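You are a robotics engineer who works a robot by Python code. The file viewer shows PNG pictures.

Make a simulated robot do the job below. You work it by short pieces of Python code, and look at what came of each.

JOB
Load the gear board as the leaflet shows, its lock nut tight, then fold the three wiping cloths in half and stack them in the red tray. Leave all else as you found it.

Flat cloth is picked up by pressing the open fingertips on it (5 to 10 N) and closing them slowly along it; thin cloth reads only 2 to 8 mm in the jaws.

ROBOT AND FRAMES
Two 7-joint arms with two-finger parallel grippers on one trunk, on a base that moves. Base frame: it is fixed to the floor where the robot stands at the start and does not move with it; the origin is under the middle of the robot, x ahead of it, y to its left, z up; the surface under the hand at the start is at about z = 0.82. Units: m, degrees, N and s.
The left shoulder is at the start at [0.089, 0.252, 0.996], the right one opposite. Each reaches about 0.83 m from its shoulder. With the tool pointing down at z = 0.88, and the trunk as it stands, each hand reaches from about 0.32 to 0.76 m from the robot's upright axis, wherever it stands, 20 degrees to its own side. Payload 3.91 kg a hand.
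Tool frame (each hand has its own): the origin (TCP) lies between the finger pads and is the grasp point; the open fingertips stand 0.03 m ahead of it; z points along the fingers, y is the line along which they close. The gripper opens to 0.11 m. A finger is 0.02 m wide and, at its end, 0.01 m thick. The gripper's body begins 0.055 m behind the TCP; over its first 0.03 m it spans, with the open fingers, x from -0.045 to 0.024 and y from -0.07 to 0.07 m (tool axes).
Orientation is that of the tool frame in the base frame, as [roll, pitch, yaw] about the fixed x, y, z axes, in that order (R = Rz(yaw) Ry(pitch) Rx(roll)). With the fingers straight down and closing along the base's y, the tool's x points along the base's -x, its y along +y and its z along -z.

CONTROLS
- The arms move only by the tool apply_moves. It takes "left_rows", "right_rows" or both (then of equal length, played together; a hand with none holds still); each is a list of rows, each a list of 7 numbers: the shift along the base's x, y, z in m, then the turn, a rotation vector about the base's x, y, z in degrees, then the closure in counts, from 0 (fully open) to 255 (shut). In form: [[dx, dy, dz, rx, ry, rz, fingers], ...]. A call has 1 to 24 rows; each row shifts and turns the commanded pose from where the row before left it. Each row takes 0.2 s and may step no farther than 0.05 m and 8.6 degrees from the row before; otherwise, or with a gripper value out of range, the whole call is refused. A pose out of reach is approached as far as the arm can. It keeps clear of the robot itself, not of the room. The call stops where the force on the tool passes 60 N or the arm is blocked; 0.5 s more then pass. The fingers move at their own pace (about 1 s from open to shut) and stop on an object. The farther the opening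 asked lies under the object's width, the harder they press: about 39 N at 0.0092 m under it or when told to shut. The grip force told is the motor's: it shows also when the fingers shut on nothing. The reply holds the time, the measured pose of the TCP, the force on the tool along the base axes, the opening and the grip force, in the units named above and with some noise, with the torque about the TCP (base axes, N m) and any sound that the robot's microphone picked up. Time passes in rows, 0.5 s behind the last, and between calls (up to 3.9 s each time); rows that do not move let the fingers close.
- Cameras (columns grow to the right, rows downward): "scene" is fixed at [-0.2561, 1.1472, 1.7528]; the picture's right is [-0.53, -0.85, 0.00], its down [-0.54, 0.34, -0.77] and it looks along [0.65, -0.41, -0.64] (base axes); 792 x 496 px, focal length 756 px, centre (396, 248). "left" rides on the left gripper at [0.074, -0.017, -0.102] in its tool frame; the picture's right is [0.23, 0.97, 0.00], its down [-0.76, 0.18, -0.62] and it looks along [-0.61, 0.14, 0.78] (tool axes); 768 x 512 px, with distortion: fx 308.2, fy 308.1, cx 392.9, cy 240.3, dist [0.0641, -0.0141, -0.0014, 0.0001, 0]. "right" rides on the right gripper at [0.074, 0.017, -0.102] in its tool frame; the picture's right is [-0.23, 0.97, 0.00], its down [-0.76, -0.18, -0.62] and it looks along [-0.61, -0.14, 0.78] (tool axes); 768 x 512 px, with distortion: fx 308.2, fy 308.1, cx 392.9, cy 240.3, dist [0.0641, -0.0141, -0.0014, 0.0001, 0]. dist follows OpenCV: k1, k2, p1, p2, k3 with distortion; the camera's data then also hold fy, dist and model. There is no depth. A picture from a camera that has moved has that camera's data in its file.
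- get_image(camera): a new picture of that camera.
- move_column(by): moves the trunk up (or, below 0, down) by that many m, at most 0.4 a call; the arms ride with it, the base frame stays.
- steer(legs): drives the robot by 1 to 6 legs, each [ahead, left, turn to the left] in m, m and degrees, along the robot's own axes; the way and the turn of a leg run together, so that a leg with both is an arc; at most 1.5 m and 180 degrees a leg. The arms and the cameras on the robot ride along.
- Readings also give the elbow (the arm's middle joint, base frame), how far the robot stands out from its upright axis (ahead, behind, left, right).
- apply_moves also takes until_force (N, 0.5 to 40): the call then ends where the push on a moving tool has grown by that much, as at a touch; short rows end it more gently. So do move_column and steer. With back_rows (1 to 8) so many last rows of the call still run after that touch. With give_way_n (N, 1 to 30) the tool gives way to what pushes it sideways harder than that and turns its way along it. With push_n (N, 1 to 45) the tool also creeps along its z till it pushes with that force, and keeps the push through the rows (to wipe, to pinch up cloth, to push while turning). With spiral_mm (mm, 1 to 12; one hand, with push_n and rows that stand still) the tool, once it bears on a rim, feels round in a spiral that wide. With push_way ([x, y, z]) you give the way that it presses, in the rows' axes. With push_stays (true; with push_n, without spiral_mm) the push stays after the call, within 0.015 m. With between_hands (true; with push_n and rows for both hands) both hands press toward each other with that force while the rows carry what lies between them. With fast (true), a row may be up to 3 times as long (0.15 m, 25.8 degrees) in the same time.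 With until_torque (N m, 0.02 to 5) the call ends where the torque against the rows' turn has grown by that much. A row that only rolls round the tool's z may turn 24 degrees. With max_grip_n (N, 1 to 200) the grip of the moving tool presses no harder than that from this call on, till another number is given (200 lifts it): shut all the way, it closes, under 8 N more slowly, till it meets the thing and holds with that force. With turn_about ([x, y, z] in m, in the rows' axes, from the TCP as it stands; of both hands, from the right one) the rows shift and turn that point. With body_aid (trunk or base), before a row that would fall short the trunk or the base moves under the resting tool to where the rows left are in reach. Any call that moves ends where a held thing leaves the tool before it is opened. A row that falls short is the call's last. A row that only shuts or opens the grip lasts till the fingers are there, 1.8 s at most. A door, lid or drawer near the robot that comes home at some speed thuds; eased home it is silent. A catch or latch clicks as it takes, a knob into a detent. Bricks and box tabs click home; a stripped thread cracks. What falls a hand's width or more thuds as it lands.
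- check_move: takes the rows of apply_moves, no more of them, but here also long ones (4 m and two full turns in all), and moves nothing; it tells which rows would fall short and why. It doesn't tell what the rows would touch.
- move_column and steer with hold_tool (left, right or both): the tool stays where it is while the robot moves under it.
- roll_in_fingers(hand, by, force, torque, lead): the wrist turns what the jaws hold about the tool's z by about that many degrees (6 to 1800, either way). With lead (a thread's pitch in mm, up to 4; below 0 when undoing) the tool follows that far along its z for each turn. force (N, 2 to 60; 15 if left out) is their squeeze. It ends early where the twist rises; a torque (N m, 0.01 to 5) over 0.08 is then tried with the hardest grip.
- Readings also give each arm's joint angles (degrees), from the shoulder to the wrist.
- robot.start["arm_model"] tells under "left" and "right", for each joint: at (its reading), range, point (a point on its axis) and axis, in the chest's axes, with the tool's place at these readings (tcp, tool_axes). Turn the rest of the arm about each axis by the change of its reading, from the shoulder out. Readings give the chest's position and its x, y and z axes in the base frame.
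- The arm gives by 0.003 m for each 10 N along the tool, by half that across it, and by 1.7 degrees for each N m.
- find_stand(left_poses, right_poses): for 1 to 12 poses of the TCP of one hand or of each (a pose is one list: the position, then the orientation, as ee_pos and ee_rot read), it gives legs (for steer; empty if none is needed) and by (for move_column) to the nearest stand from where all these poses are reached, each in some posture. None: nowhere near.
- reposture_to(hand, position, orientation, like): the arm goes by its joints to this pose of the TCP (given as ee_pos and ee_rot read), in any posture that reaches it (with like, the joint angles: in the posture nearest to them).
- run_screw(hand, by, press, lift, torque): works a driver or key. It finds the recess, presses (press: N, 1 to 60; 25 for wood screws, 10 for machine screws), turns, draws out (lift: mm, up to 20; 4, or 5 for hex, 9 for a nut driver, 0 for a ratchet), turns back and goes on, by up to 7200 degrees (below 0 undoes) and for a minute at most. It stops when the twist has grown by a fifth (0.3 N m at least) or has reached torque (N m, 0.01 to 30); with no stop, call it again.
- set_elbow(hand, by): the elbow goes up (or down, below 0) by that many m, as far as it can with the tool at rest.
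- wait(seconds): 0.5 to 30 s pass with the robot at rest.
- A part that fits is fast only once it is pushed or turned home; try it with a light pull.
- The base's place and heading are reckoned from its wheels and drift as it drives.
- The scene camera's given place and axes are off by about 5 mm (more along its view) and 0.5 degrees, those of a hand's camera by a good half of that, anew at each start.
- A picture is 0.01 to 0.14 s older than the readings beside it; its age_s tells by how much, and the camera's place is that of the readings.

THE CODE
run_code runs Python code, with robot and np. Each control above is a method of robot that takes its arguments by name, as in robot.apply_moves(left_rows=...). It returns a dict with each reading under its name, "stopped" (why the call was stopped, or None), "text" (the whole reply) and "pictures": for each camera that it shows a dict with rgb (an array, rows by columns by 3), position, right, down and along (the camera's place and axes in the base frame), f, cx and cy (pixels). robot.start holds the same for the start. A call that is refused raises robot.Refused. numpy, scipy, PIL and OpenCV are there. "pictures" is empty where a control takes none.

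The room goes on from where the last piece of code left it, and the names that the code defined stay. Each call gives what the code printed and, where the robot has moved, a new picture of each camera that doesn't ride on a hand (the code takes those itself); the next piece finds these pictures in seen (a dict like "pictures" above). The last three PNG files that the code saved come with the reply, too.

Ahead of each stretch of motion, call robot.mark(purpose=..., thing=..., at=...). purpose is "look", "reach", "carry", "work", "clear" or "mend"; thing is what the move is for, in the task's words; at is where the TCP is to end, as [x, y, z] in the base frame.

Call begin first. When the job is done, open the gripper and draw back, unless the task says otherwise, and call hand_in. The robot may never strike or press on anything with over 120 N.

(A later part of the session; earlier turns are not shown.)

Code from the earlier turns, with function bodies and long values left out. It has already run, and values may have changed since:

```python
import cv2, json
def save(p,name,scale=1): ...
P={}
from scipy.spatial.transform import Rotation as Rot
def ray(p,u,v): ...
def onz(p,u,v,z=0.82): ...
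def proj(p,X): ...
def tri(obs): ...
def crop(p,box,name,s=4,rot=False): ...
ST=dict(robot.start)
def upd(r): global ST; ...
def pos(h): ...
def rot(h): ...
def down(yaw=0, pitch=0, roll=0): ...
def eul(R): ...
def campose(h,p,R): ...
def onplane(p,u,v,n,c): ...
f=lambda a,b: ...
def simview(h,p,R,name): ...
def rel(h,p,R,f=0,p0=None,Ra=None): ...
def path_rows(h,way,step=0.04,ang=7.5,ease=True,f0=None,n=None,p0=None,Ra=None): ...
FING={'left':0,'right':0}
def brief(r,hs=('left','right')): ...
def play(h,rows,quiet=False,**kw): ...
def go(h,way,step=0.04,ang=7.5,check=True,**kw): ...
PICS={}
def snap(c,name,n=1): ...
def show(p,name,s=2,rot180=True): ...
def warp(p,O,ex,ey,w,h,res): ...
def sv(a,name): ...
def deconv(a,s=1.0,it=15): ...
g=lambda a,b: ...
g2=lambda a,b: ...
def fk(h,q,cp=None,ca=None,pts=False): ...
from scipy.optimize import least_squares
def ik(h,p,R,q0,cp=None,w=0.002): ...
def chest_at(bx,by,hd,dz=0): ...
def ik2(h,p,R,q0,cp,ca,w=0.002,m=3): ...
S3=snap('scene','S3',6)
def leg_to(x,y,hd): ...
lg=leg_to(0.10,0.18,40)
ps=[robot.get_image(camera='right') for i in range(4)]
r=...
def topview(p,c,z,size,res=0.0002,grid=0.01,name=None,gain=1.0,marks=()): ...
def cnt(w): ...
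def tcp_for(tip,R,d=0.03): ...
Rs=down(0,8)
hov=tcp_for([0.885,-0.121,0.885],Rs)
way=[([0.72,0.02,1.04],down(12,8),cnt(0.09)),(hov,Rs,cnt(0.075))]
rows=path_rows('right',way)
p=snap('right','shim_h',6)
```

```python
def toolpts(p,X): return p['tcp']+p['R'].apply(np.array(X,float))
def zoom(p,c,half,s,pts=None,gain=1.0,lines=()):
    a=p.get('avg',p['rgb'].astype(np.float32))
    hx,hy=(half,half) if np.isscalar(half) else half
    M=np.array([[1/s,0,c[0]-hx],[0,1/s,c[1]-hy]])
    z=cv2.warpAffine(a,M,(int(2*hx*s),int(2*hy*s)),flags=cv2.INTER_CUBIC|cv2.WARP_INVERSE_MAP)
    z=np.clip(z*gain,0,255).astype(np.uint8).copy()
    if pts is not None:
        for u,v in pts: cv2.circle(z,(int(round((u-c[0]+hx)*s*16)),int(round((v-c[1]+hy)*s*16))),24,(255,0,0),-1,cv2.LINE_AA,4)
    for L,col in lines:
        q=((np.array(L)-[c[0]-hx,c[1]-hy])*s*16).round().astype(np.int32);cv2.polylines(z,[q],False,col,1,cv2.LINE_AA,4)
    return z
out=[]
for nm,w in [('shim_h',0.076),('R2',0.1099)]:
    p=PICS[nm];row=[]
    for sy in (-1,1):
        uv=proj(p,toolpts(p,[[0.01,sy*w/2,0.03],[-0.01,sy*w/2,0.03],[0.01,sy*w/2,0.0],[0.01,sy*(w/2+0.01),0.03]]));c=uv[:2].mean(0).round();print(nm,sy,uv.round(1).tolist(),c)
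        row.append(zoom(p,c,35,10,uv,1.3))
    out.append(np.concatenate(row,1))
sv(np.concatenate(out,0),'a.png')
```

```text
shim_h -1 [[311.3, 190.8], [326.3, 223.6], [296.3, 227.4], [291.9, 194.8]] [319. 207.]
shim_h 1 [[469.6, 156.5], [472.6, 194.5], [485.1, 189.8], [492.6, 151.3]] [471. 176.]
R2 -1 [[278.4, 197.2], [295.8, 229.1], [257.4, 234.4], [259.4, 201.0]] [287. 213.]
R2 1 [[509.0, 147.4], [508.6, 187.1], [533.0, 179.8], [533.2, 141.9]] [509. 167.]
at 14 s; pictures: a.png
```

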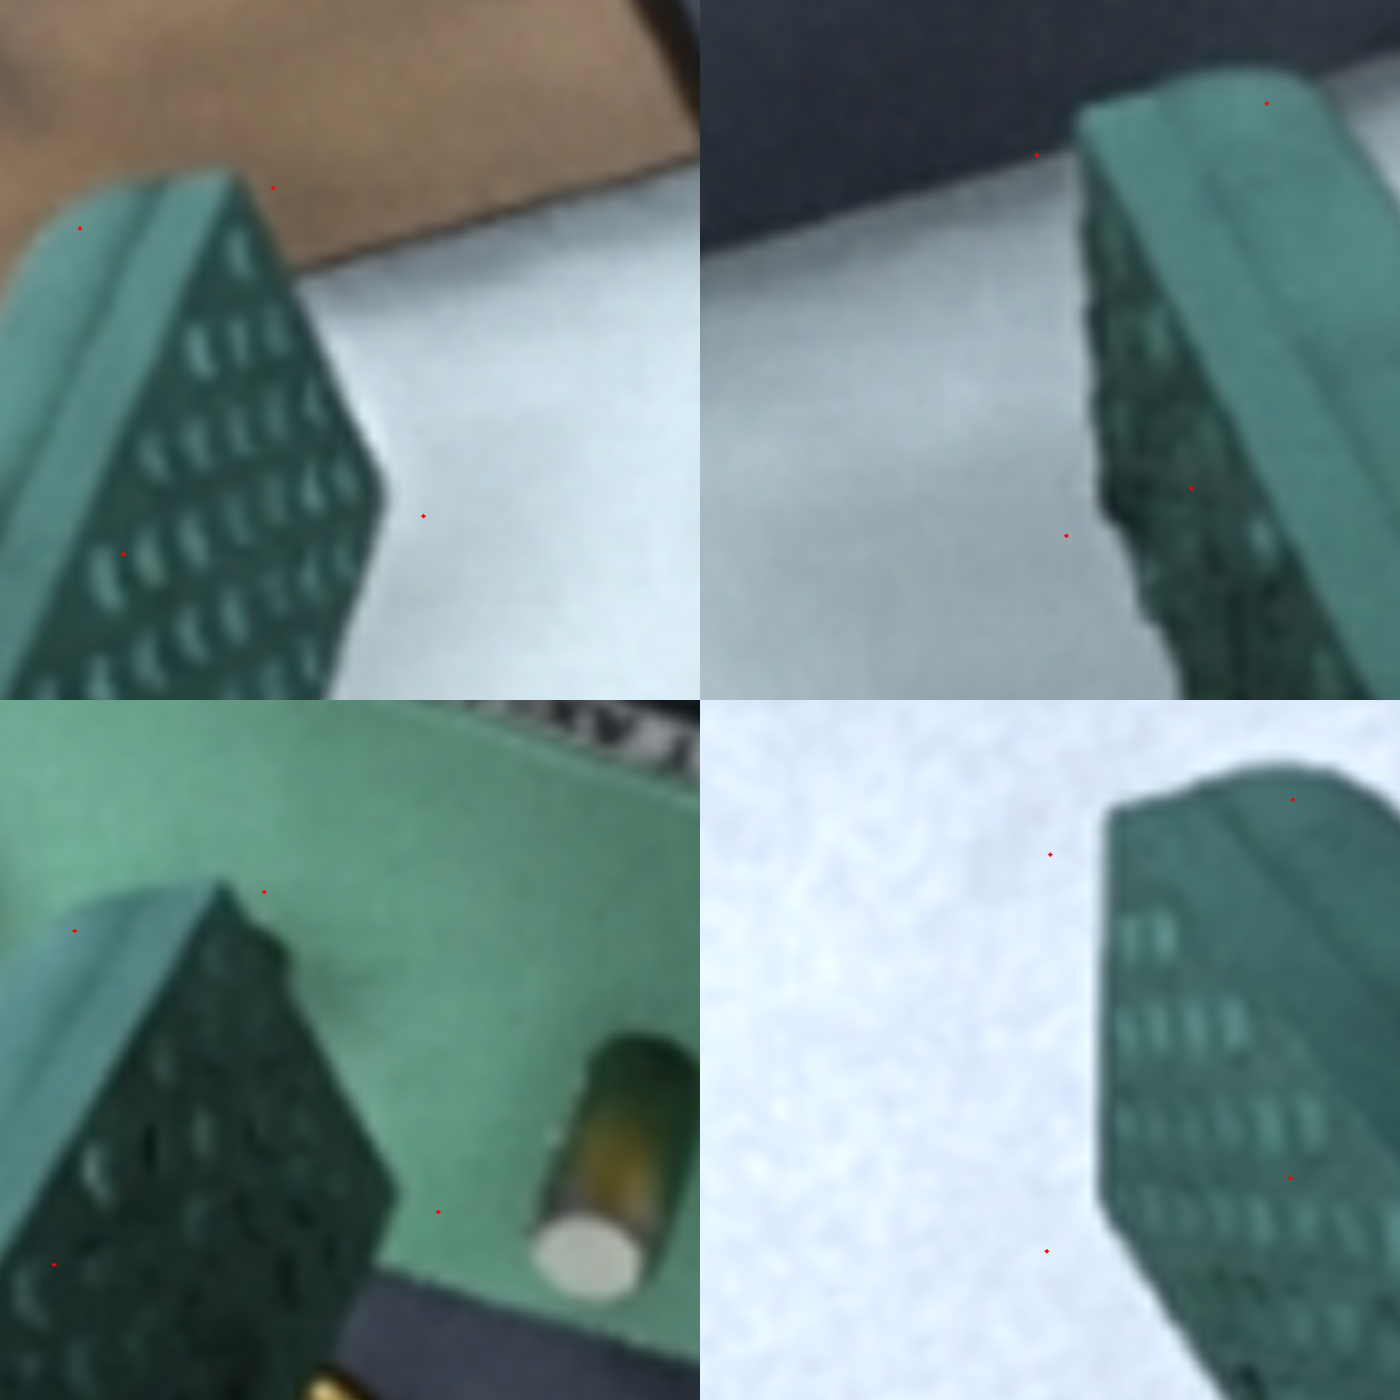

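```python
FOBS={'right':[(0.076,-1,0.01,307.5,189.0),(0.076,-1,-0.01,322.7,221.7),(0.076,1,0.01,473.8,151.8),(0.076,1,-0.01,476.0,191.5),(0.1099,-1,0.01,274.2,196.0),(0.1099,-1,-0.01,292.0,227.5),(0.1099,1,0.01,514.8,143.0),(0.1099,1,-0.01,513.8,182.5)]}
def camR(p): 
    M=np.array([p['right'],p['down'],p['along']]).T;u,s,vt=np.linalg.svd(M);return u@vt
NOM={}
for h,s in [('left',-1),('right',1)]:
    L=[q for q in PICS.values() if q.get('hand')==h]
    NOM[h]=(np.mean([q['R'].inv().apply(q['position']-q['tcp']) for q in L],0),Rot.concatenate([q['R'].inv()*Rot.from_matrix(camR(q)) for q in L]).mean())
    print(h,NOM[h][0],NOM[h][1].as_matrix().T, np.std([q['R'].inv().apply(q['position']-q['tcp']) for q in L],0))
MOUNT={'left':np.zeros(6),'right':np.zeros(6)}
INTR={k:P['right'][k] for k in ('f','fy','cx','cy','dist')}
def camtool(h,m=None):
    m=MOUNT[h] if m is None else m
    M=(Rot.from_rotvec(m[3:],degrees=True)*NOM[h][1]).as_matrix()
    return dict(INTR,position=NOM[h][0]+m[:3],right=M[:,0],down=M[:,1],along=M[:,2])
def toolpose(p):
    # tool pose from the picture's own camera data (finer than the rounded reading)
    R=Rot.from_matrix(camR(p))*NOM[p['hand']][1].inv();return p['position']-R.apply(NOM[p['hand']][0]),R
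def cal(p,m=None):
    if isinstance(p,str): p=PICS[p]
    if 'hand' not in p: return p
    t,R=toolpose(p);c=camtool(p['hand'],m);q=dict(p);q['tcp']=t;q['R']=R
    q['position']=t+R.apply(c['position'])
    for k in ('right','down','along'): q[k]=R.apply(c[k])
    return q
def fres(h,m,g):
    c=camtool(h,m);o=np.array(FOBS[h])
    X=np.stack([o[:,2],o[:,1]*(o[:,0]/2+g),np.full(len(o),0.03)],1)
    return (proj(c,X)-o[:,3:5]).ravel()
s=least_squares(lambda x:np.r_[fres('right',x[:6],x[6])/0.5,x[:3]/0.003,x[3:6]/0.3,x[6]/0.001],np.zeros(7),x_scale=[.001]*3+[.1]*3+[.001]);print(s.x,fres('right',s.x[:6],s.x[6]).round(1))
MOUNT['right']=s.x[:6].copy()
from scipy.ndimage import map_coordinates
def samp(p,X,chan):
    uv=proj(p,X.reshape(-1,3));a=p['avg']@np.array(chan,float)
    return map_coordinates(a,[uv[:,1],uv[:,0]],order=3,mode='nearest').reshape(X.shape[:-1])
def ringfit(p,c,z,r,chan,sign,angs=None,band=0.002,it=3,fixr=False):
    """edge of a level circle; sign=+1: channel grows outward"""
    c=np.array(c[:2],float);angs=np.radians(np.arange(0,360,5) if angs is None else np.array(angs))
    for k in range(it):
        rs=r+np.arange(-band,band+1e-9,0.00005);D=np.stack([np.cos(angs),np.sin(angs)],1)
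        X=np.concatenate([c+D[:,None]*rs[None,:,None],np.full((len(angs),len(rs),1),z)],2)
        from scipy.ndimage import gaussian_filter1d
        gr=sign*gaussian_filter1d(samp(p,X,chan),4,axis=1,order=1);E=c+D*rs[gr.argmax(1)][:,None]
        s=least_squares(lambda x:(np.linalg.norm(E-x[:2],axis=1)-(r if fixr else x[2]))*1000,np.r_[c,r],loss='cauchy',f_scale=0.15,x_scale=0.001)
        c=s.x[:2];r=r if fixr else s.x[2];band=max(band*0.6,0.0008)
    return np.r_[c,r,np.median(np.abs(s.fun))/1000]
p=cal('shim_h')
for z in (0.82,0.825,0.83):
    c0=onz(p,*proj(PICS['shim_h'],[0.8687,-0.1143,0.825])[0],z)
    print(z,ringfit(p,c0,z,0.0247,[-1,0,1],-1,np.arange(-100,100,5)),ringfit(p,c0,z,0.0155,[-1,0,1],1,np.arange(80,280,5)), 'wall',onz(p,*proj(PICS['shim_h'],[0.918,-0.114,0.825])[0],z-0.005))
```

```text
left [ 0.0739 -0.0168 -0.1022] [[ 0.226   0.9741 -0.0002]
 [-0.761   0.1764 -0.6243]
 [-0.6081  0.1412  0.7812]] [0.0002 0.0001 0.0001]
right [ 0.0741  0.0175 -0.1025] [[-0.2281  0.9736 -0.0009]
 [-0.7606 -0.1788 -0.6242]
 [-0.6079 -0.1417  0.7813]] [0.0001 0.0001 0.0001]
[-0.0018 -0.0003  0.0015 -0.0155 -0.1713  0.1126  0.0013] [-0.3 -0.4  0.2  0.3  0.2  0.1  0.6 -0.5 -0.  -0.4  0.2  0.5 -0.5 -0.3 -0.3  0.9]
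0.82 [ 0.8727 -0.1146  0.0256  0.0001] [ 0.8725 -0.1146  0.0161  0.    ] wall [ 0.9269 -0.1149  0.815 ]
0.825 [ 0.8706 -0.1144  0.0249  0.0001] [ 0.8704 -0.1144  0.0157  0.0001] wall [ 0.9234 -0.1147  0.82  ]
0.83 [ 0.8685 -0.1141  0.0242  0.0001] [ 0.8683 -0.1141  0.0153  0.0001] wall [ 0.9199 -0.1144  0.825 ]
at 14 s; pictures: none, as the robot has not moved
```

```python
tipxy=[0.8722,-0.1144]
robot.mark(purpose='reach',thing='blue shim',at=list(tcp_for(tipxy+[0.822],Rs)))
go('right',[(tcp_for([0.873,-0.1148,0.860],Rs),Rs,cnt(0.068)),(tcp_for(tipxy+[0.832],Rs),Rs,cnt(0.064))],step=0.025)
p=snap('right','shim_l',4)
def touch(h,d,f=3,stepl=0.003,back=0.0008,way=(0,0,-1),**kw):
    w=np.array(way,float);n=int(np.ceil(d/stepl))
    rows=[list(w*d/n)+[0,0,0,FING[h]] for i in range(n)]
    if back: rows+=[list(-w*back)+[0,0,0,FING[h]]];kw['back_rows']=1
    return play(h,[[float(x) for x in r] for r in rows],until_force=f,**kw)
p=cal(p)
for z in (0.82,0.825,0.83):
    c0=onz(p,*proj(p,[0.8706,-0.1144,0.825])[0],z)
    print(z,ringfit(p,c0,z,0.0247,[-1,0,1],-1,np.r_[-50:50:4]),ringfit(p,c0,z,0.0155,[-1,0,1],1,np.arange(80,280,5)))
show(p,'a.png')
```

```text
t=15.4 stopped=None
 right pos [0.8681, -0.1136, 0.8611] rot [179.9, 8.0, 179.8] F [-0.2, 0.1, -0.1] T [-0.02, -0.03, 0.0] w 0.0650 g 0.0
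   q [110.9, 91.2, -88.2, 74.9, -91.0, 75.3, -155.4]
 right joints allow a turn about the tool's z of: [320.0, -10.0]
0.82 [ 0.8754 -0.1153  0.0261  0.    ] [ 0.8755 -0.115   0.0166  0.0001]
0.825 [ 0.8721 -0.1147  0.0249  0.0001] [ 0.872  -0.1143  0.016   0.0001]
0.83 [ 0.8686 -0.1139  0.0239  0.0001] [ 0.8684 -0.1136  0.0153  0.0001]
at 16 s; pictures: scene, a.png
```

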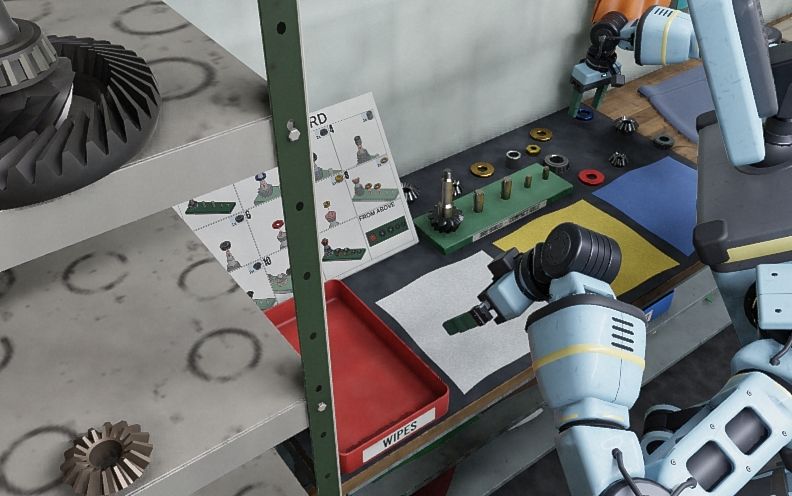

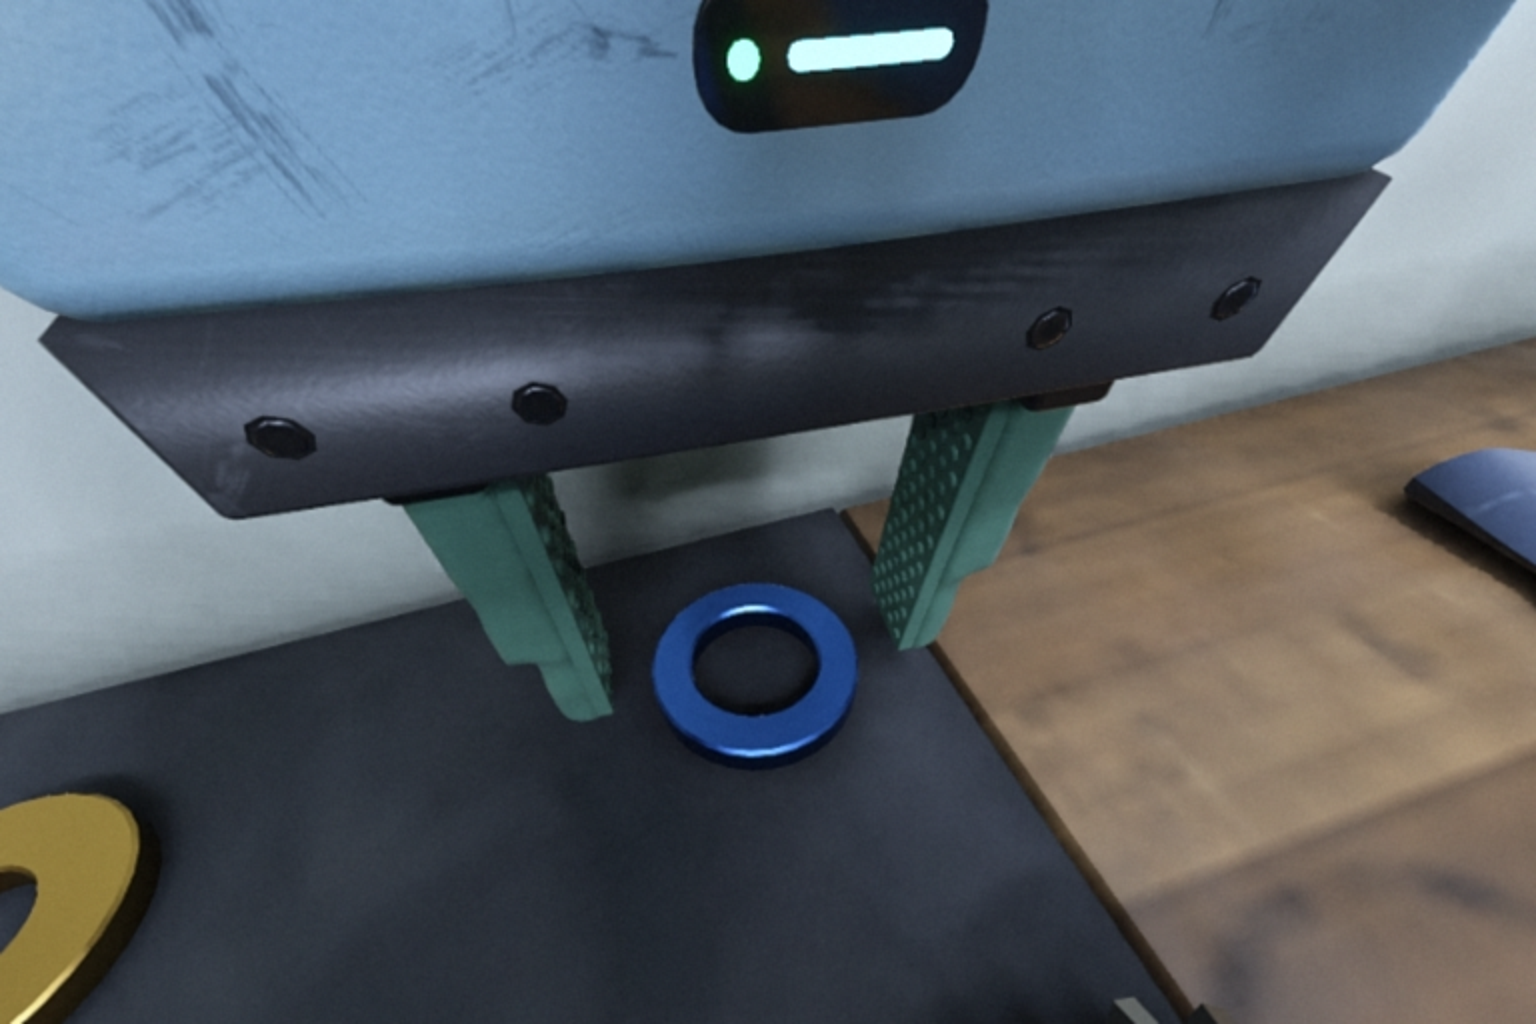

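```python
r=touch('right',0.014,3,0.002,0.0008)
print(pos('right')+rot('right').apply([0.01,0,0.03]))
snap('right','shim_t',4)
```

```text
t=18.0 stopped=stopped in row 8 (right hand): the force on the tool changed by as much as was asked; the commanded pose now lies on the row's line, as far along as the tool got
 right pos [0.8684, -0.1142, 0.8505] rot [-180.0, 8.0, 179.9] F [-0.1, 0.2, 0.6] T [-0.05, 0.0, 0.0] w 0.0650 g 0.1
   q [109.6, 90.9, -88.8, 74.5, -90.6, 73.5, -155.5]
 right joints allow a turn about the tool's z of: [320.0, -10.0] | stopped in row 8 (right hand): the force on the tool changed by as much as was asked; the commanded pose now lies on the row's line, as far along as the tool got
[ 0.8627 -0.1142  0.8194]
at 18 s; pictures: scene
```

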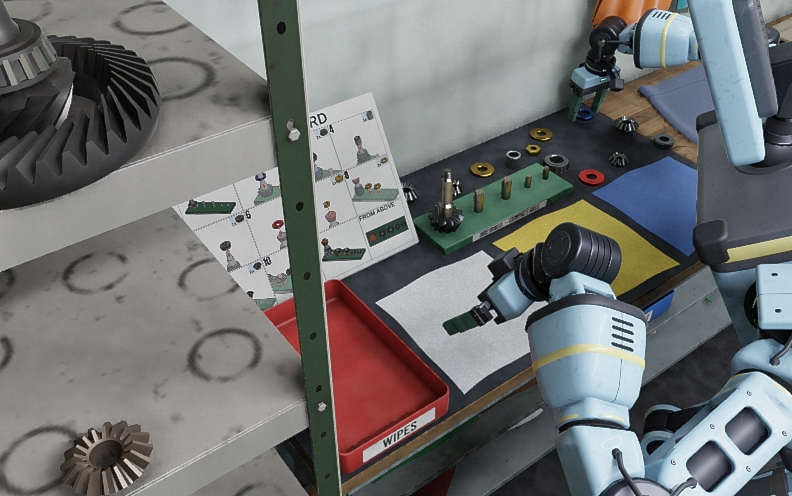

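```python
def grip(h,f,n=1,**kw):
    return play(h,[[0,0,0,0,0,0,float(f)]]*n,**kw)
robot.mark(purpose='reach',thing='blue shim',at=list(pos('right')))
r=grip('right',cnt(0.036))
p=snap('right','shim_g',6);show(p,'a.png')
# pinion top from the survey pictures
print(tri([(cal('Lpark1'),767-174/2,511-533/2),(cal('Lpark2'),767-1311/2,511-668/2),(S3,447,169.3)]))
```

```text
t=18.6 stopped=None
 right pos [0.8684, -0.1143, 0.8505] rot [-180.0, 8.0, 179.8] F [-0.3, 0.2, 0.4] T [-0.07, -0.03, 0.0] w 0.0490 g 38.8
   q [109.6, 90.9, -88.8, 74.5, -90.6, 73.5, -155.5]
 right joints allow a turn about the tool's z of: [320.0, -10.0]
(array([0.6885, 0.4421, 0.962 ]), [np.float64(0.0037907495745841463), np.float64(0.004481210478727947), np.float64(0.007880356584457309)])
at 19 s; pictures: scene, a.png
```

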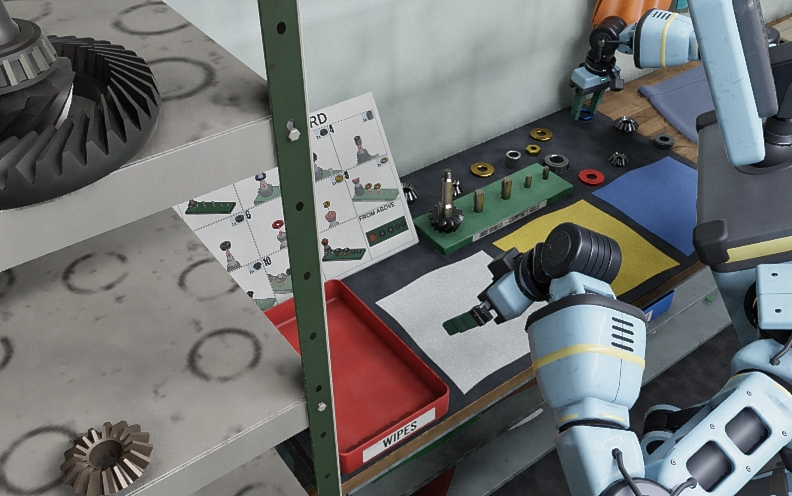

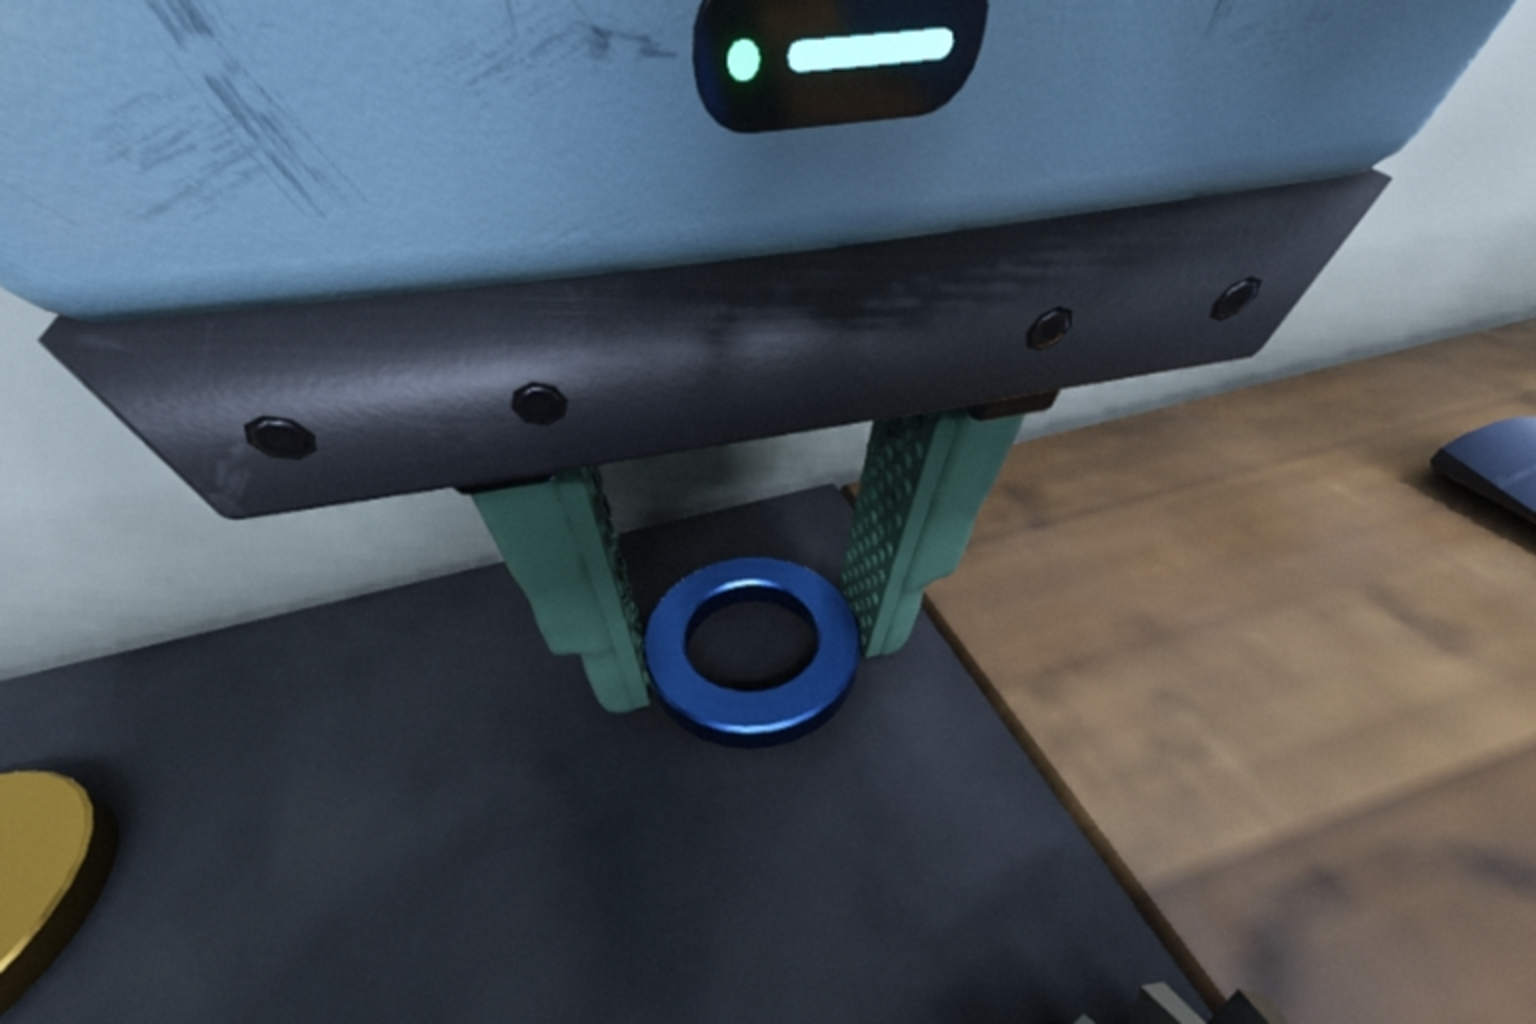

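```python
F=FING['right']
way=[(pos('right')+[-0.012,0.003,0.06],Rs,F),([0.76,0.08,1.0],Rs,F),(tcp_for([0.68,0.345,0.99],Rs),Rs,F)]
robot.mark(purpose='carry',thing='blue shim',at=[0.685,0.44,0.91])
go('right',way)
p=snap('right','pin1',8);show(p,'a.png')
```

```text
t=22.3 stopped=None
 right pos [0.6756, 0.3454, 1.0203] rot [179.9, 8.3, -180.0] F [-0.2, 0.1, -0.7] T [-0.02, -0.03, 0.0] w 0.0490 g 38.6
   q [127.6, 42.2, -79.8, 96.5, -91.4, 104.9, -86.2]
 right joints allow a turn about the tool's z of: [260.0, -80.0]
at 22 s; pictures: scene, a.png
```

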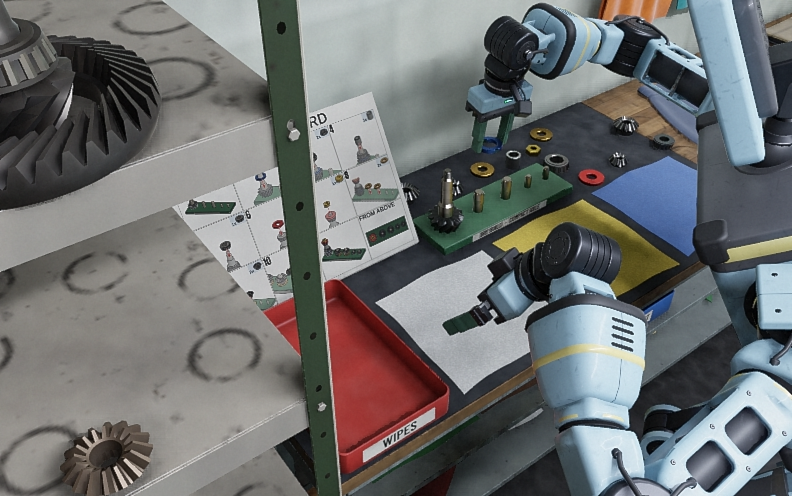

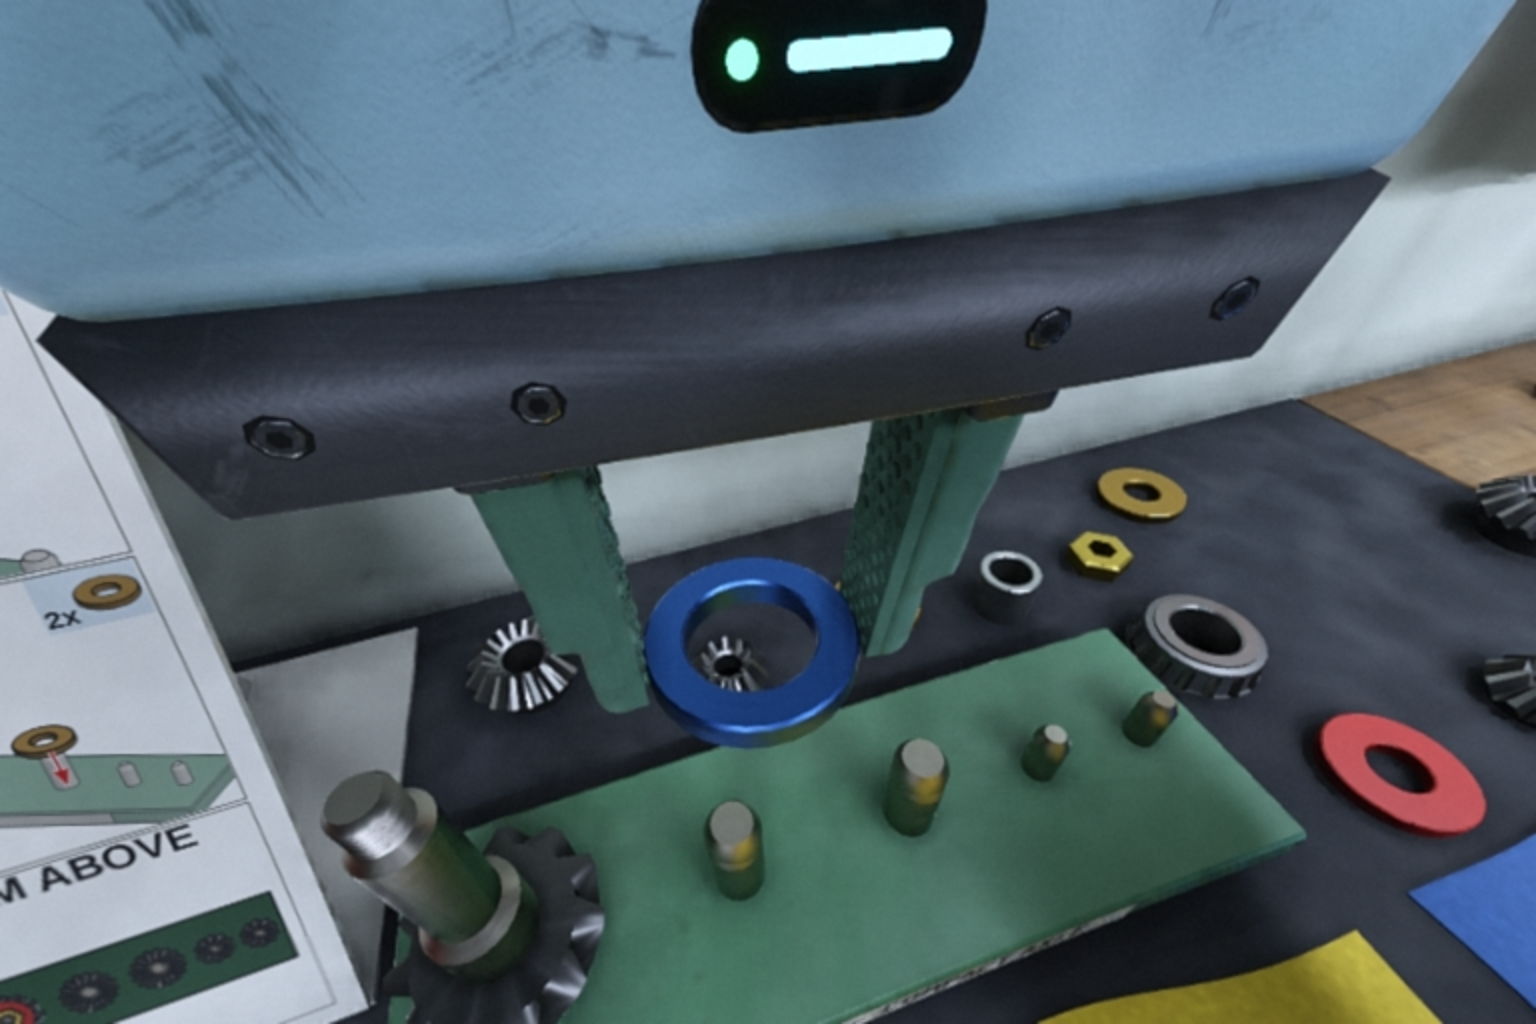

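```python
U=lambda X,Y:(767.25-X/2,511.25-Y/2)
OBS={}
def ob(pic,**kw):
    for k,v in kw.items(): OBS[(pic,k)]=U(*v)
ob('R2',p1=(818,527),p2=(912,555),p4=(1067,622),gold2=(1244,560),nut=(1157,568),bearL=(1161,633),red=(1199,751),shim=(1470,614),bc=(1128,781),yc=(1076,767),bFR=(1088,718),bBR=(1098,595),lBR=(668,518),spider2=(873,494),wc=(709,631),yc2=(747,639),wc2=(459,535),matc=(1519,582),spider1=(1381,798))
ob('pin1',p1=(733,822),p2=(921,758),p3=(1054,735),p4=(1163,699),gold2=(1143,491),nut=(1103,549),bearL=(1208,630),red=(1401,769),bc=(1409,891),yc=(1355,931),bFR=(1306,833),bBR=(1105,629),lBR=(372,1008),spider2=(729,661),matc=(1295,399),pin=(359,798),spacer=(1011,571),side2=(524,654))
ob('shim_h',shim=(742,825),matc=(818,648))
ob('shim_l',shim=(756,660),matc=(835,508))
ob('Lpark1',p1=(380,694),p2=(530,694),p3=(636,722),p4=(718,723),gold2=(822,683),nut=(769,696),bearL=(798,735),red=(879,820),shim=(955,683),bc=(845,876),yc=(794,885),bFR=(780,819),bBR=(737,722),pin=(174,532),spacer=(689,683),wc=(132,950),yc2=(230,931),gold1=(595,692),bearS=(1182,803))
ob('Lpark2',p1=(1461,852),pin=(1311,666),wc2=(859,809),lBR=(1129,836))
def obs_s(pic,**kw):
    for k,v in kw.items(): OBS[(pic,k)]=v
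obs_s('S1',shim=g(653,163),bearS=g(1220,342),red=g(711,602),bearL=g(467,485),nut=g(304,408),gold2=g(360,303),spacer=g(164,452),bc=g(707,724),yc=g(650,761),bFR=g(580,668),bBR=g(327,511),matc=g(635,85),p4=g(396,540),p1=g2(446,457),p2=g2(584,392),p3=g2(691,378),pin=g2(287,348),gold1=g2(462,343),wc=g2(459,749),yc2=g2(511,716),lBR=g2(146,712))
def bundle(OBS,sp=0.002,sr=0.25,verbose=True):
    pics=sorted({a for a,b in OBS});names=sorted({b for a,b in OBS});names=[n for n in names if sum(b==n for a,b in OBS)>=2]
    X0=np.array([tri([(cal(a),*uv) for (a,b),uv in OBS.items() if b==n])[0] for n in names])
    def cams(x):
        m={'right':x[:6],'left':x[7:13]};C={}
        for i,a in enumerate(pics):
            p=PICS[a];q=cal(p,m[p['hand']]) if 'hand' in p else dict(p);d=x[13+6*i:19+6*i];R=Rot.from_rotvec(d[3:],degrees=True)
            q['position']=q['position']+d[:3]
            for k in ('right','down','along'): q[k]=R.apply(q[k])
            C[a]=q
        return C
    n0=13+6*len(pics)
    idx={a:[(names.index(b),uv) for (aa,b),uv in OBS.items() if aa==a and b in names] for a in pics}
    def f(x):
        C=cams(x);X=x[n0:].reshape(-1,3);r=[]
        for a in pics: r.append(((proj(C[a],X[[i for i,_ in idx[a]]])-[uv for _,uv in idx[a]])/0.5).ravel())
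        r+=[fres('right',x[:6],x[6])/0.5,x[:3]/0.003,x[3:6]/0.35,[x[6]/0.001],x[7:10]/0.003,x[10:13]/0.35]
        for i,a in enumerate(pics):
            d=x[13+6*i:19+6*i];k=(sp,sr) if PICS[a].get('hand')=='right' else (0.004,0.4) if 'hand' in PICS[a] else (0.007,0.5)
            r+=[d[:3]/k[0],d[3:]/k[1]]
        return np.concatenate(r)
    x0=np.r_[np.zeros(n0),X0.ravel()];sc=np.r_[[.001]*3,[.1]*3,.001,[.001]*3,[.1]*3,([.001]*3+[.1]*3)*len(pics),[.001]*X0.size]
    s=least_squares(f,x0,x_scale=sc,loss='soft_l1',f_scale=2)
    X=dict(zip(names,s.x[n0:].reshape(-1,3)))
    if verbose:
        print('mount R',s.x[:7],'L',s.x[7:13],'cost',s.cost)
        for i,a in enumerate(pics): print(a,s.x[13+6*i:19+6*i])
        for n in names: print(n,X[n])
    return X,cams(s.x),s.x
X,C,xx=bundle(OBS)
for (a,b),uv in OBS.items():
    if b in X:
        e_=proj(C[a],X[b])[0]-uv
        if np.linalg.norm(e_)>1: print(a,b,e_)
```

```text
mount R [-0.0024 -0.0009  0.0011 -0.2598  0.0772  0.131   0.0013] L [-0.0002 -0.0009 -0.002   0.0403 -0.1883 -0.0655] cost 55.24899551943943
Lpark1 [-0.0002 -0.001   0.0007 -0.1505 -0.1506  0.5089]
Lpark2 [-0.0018 -0.0013  0.0021  0.0029 -0.0468 -0.458 ]
R2 [ 0.0005 -0.0011  0.0002  0.1194  0.6945 -0.3136]
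S1 [-0.0088  0.0004 -0.0058 -0.0273 -0.021  -0.1233]
pin1 [-0.0015  0.0004 -0.0029  0.1957  0.1111 -0.2351]
shim_h [ 0.0037 -0.     -0.0002  0.0342 -0.0753 -0.0508]
shim_l [-0.0007  0.0012  0.0024 -0.0372 -0.1129 -0.0381]
bBR [0.7518 0.1406 0.8366]
bFR [0.6432 0.1331 0.8369]
bc [0.6206 0.0982 0.8181]
bearL [0.7365 0.0954 0.8384]
bearS [ 0.6734 -0.1761  0.8351]
gold1 [0.8091 0.2444 0.8268]
gold2 [0.8538 0.0365 0.8261]
lBR [0.677 0.499 0.821]
matc [ 0.9286 -0.1548  0.8198]
nut [0.8074 0.1007 0.8318]
p1 [0.6808 0.356  0.8844]
p2 [0.6863 0.282  0.8849]
p3 [0.6906 0.2193 0.8669]
p4 [0.695  0.1662 0.866 ]
pin [0.6748 0.4409 0.9668]
red [0.6598 0.0613 0.825 ]
shim [ 0.8723 -0.1138  0.8252]
spacer [0.7938 0.1724 0.8463]
spider2 [0.7882 0.3384 0.8272]
wc [0.5934 0.409  0.8185]
wc2 [0.5801 0.6596 0.8168]
yc [0.6138 0.1303 0.8188]
yc2 [0.5992 0.3797 0.819 ]
R2 p4 [0.0394 1.1396]
R2 lBR [ 0.2591 -1.0563]
R2 yc2 [1.2399 0.3213]
R2 matc [ 0.9667 -0.9825]
S1 matc [-1.0083 -0.5945]
at 22 s; pictures: none, as the robot has not moved
```

```python
def totool(p,X): return p['R'].inv().apply(np.array(X)-p['tcp'])
def scale_to_r(p,c,z,r_meas,r_true):
    o=p['position'];return o+(np.r_[c[:2],z]-o)*r_true/r_meas
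for nm in ['shim_g','pin1']:
    p=cal(nm);c0=p['tcp']+p['R'].apply([0.001,0,0.0255]);z=c0[2]
    a=ringfit(p,c0,z,0.025,[-1,0,1],-1,np.r_[-60:60:3]);b=ringfit(p,c0,z,0.0157,[-1,0,1],1,np.arange(95,265,4))
    print(nm,z,a,b,totool(p,np.r_[b[:2],z]))
p=cal('pin1')
c0=onz(p,*U(359,798),0.968);print(c0)
topview(p,c0,0.968,0.04,0.00005,0.005,'a.png',1.3)
c1=p['tcp']+p['R'].apply([0.001,0,0.0255]);topview(p,c1,c1[2],0.07,0.00008,0.005,'b.png',1.3,marks=[(b[0],b[1],b[2]),(b[0],b[1],0.025)])
```

```text
shim_g 0.82530697057796 [ 0.8722 -0.1146  0.0251  0.    ] [ 0.8723 -0.1143  0.016   0.    ] [-0.0003 -0.0001  0.0257]
pin1 0.9950138241172353 [0.6795 0.3452 0.0249 0.0001] [0.6792 0.3454 0.0159 0.    ] [-0.0001 -0.      0.0257]
[0.677 0.441 0.968]
at 22 s; pictures: a.png, b.png
```

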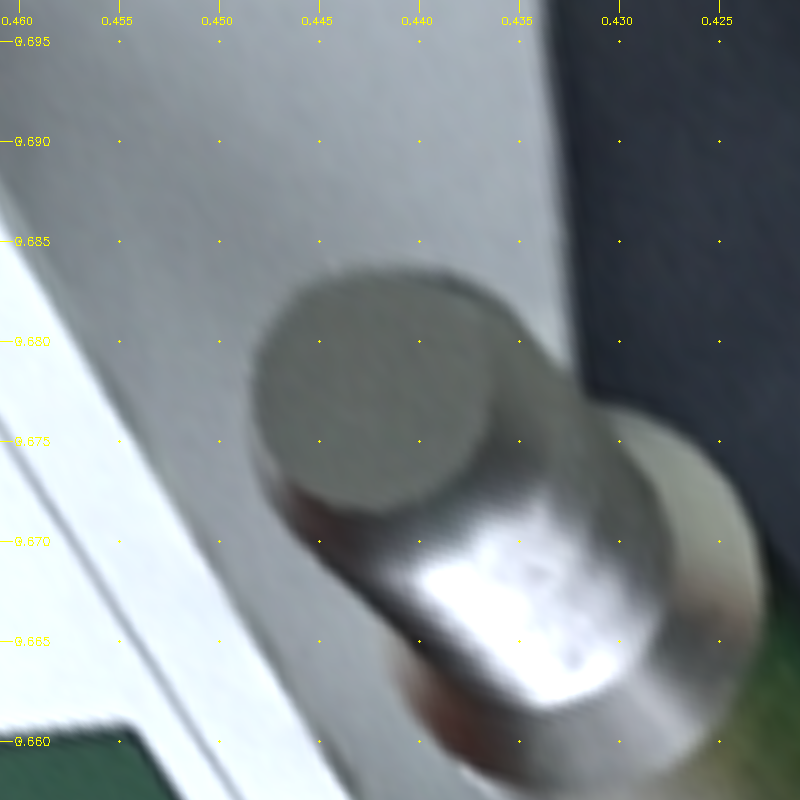

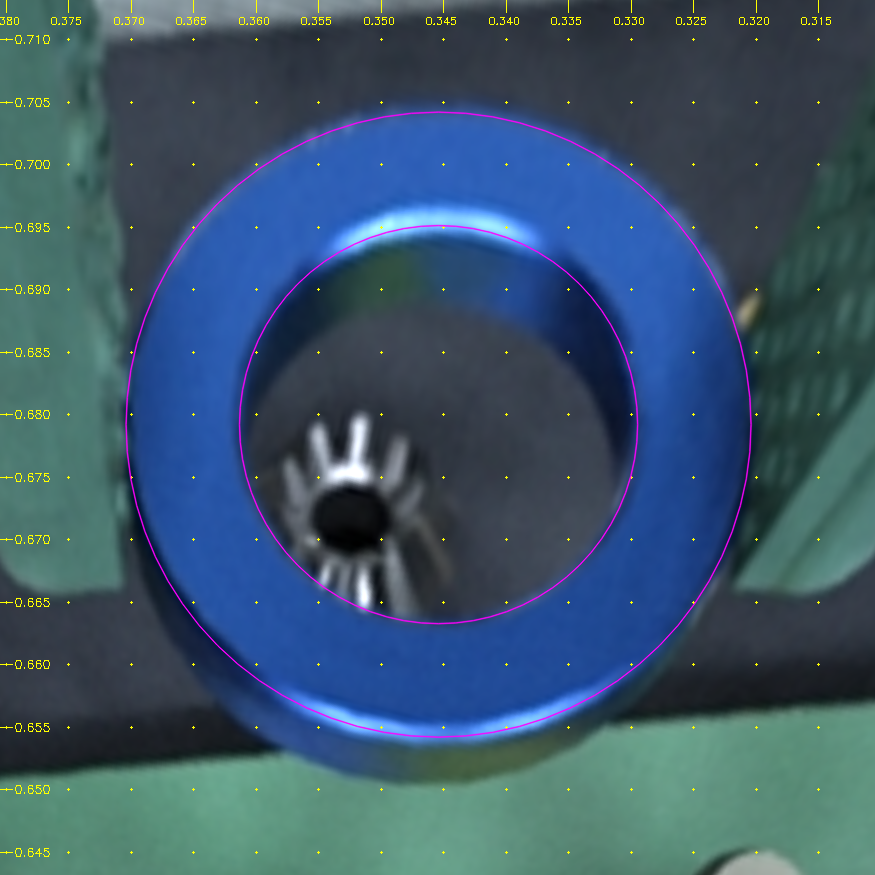

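```python
HOLD=np.array([-0.0003,-0.0001,0.0257])
def tcp_hold(X,R,hold=None): return np.array(X,float)-R.apply(HOLD if hold is None else hold)
go('right',[(tcp_hold([0.678,0.42,0.993],Rs),Rs,F),(tcp_hold([0.6775,0.4423,0.982],Rs),Rs,F)],step=0.03)
p=cal(snap('right','pin2',8));show(p,'a.png')
topview(p,[0.6775,0.4423],0.968,0.05,0.00006,0.005,'b.png',1.3)
```

```text
t=23.6 stopped=None
 right pos [0.6732, 0.4422, 1.0062] rot [180.0, 7.9, 180.0] F [0.0, 0.1, -0.6] T [-0.01, 0.0, 0.0] w 0.0490 g 39.1
   q [128.9, 26.0, -85.5, 77.4, -92.2, 99.9, -88.9]
 right joints allow a turn about the tool's z of: [260.0, -80.0]
at 24 s; pictures: scene, a.png, b.png
```

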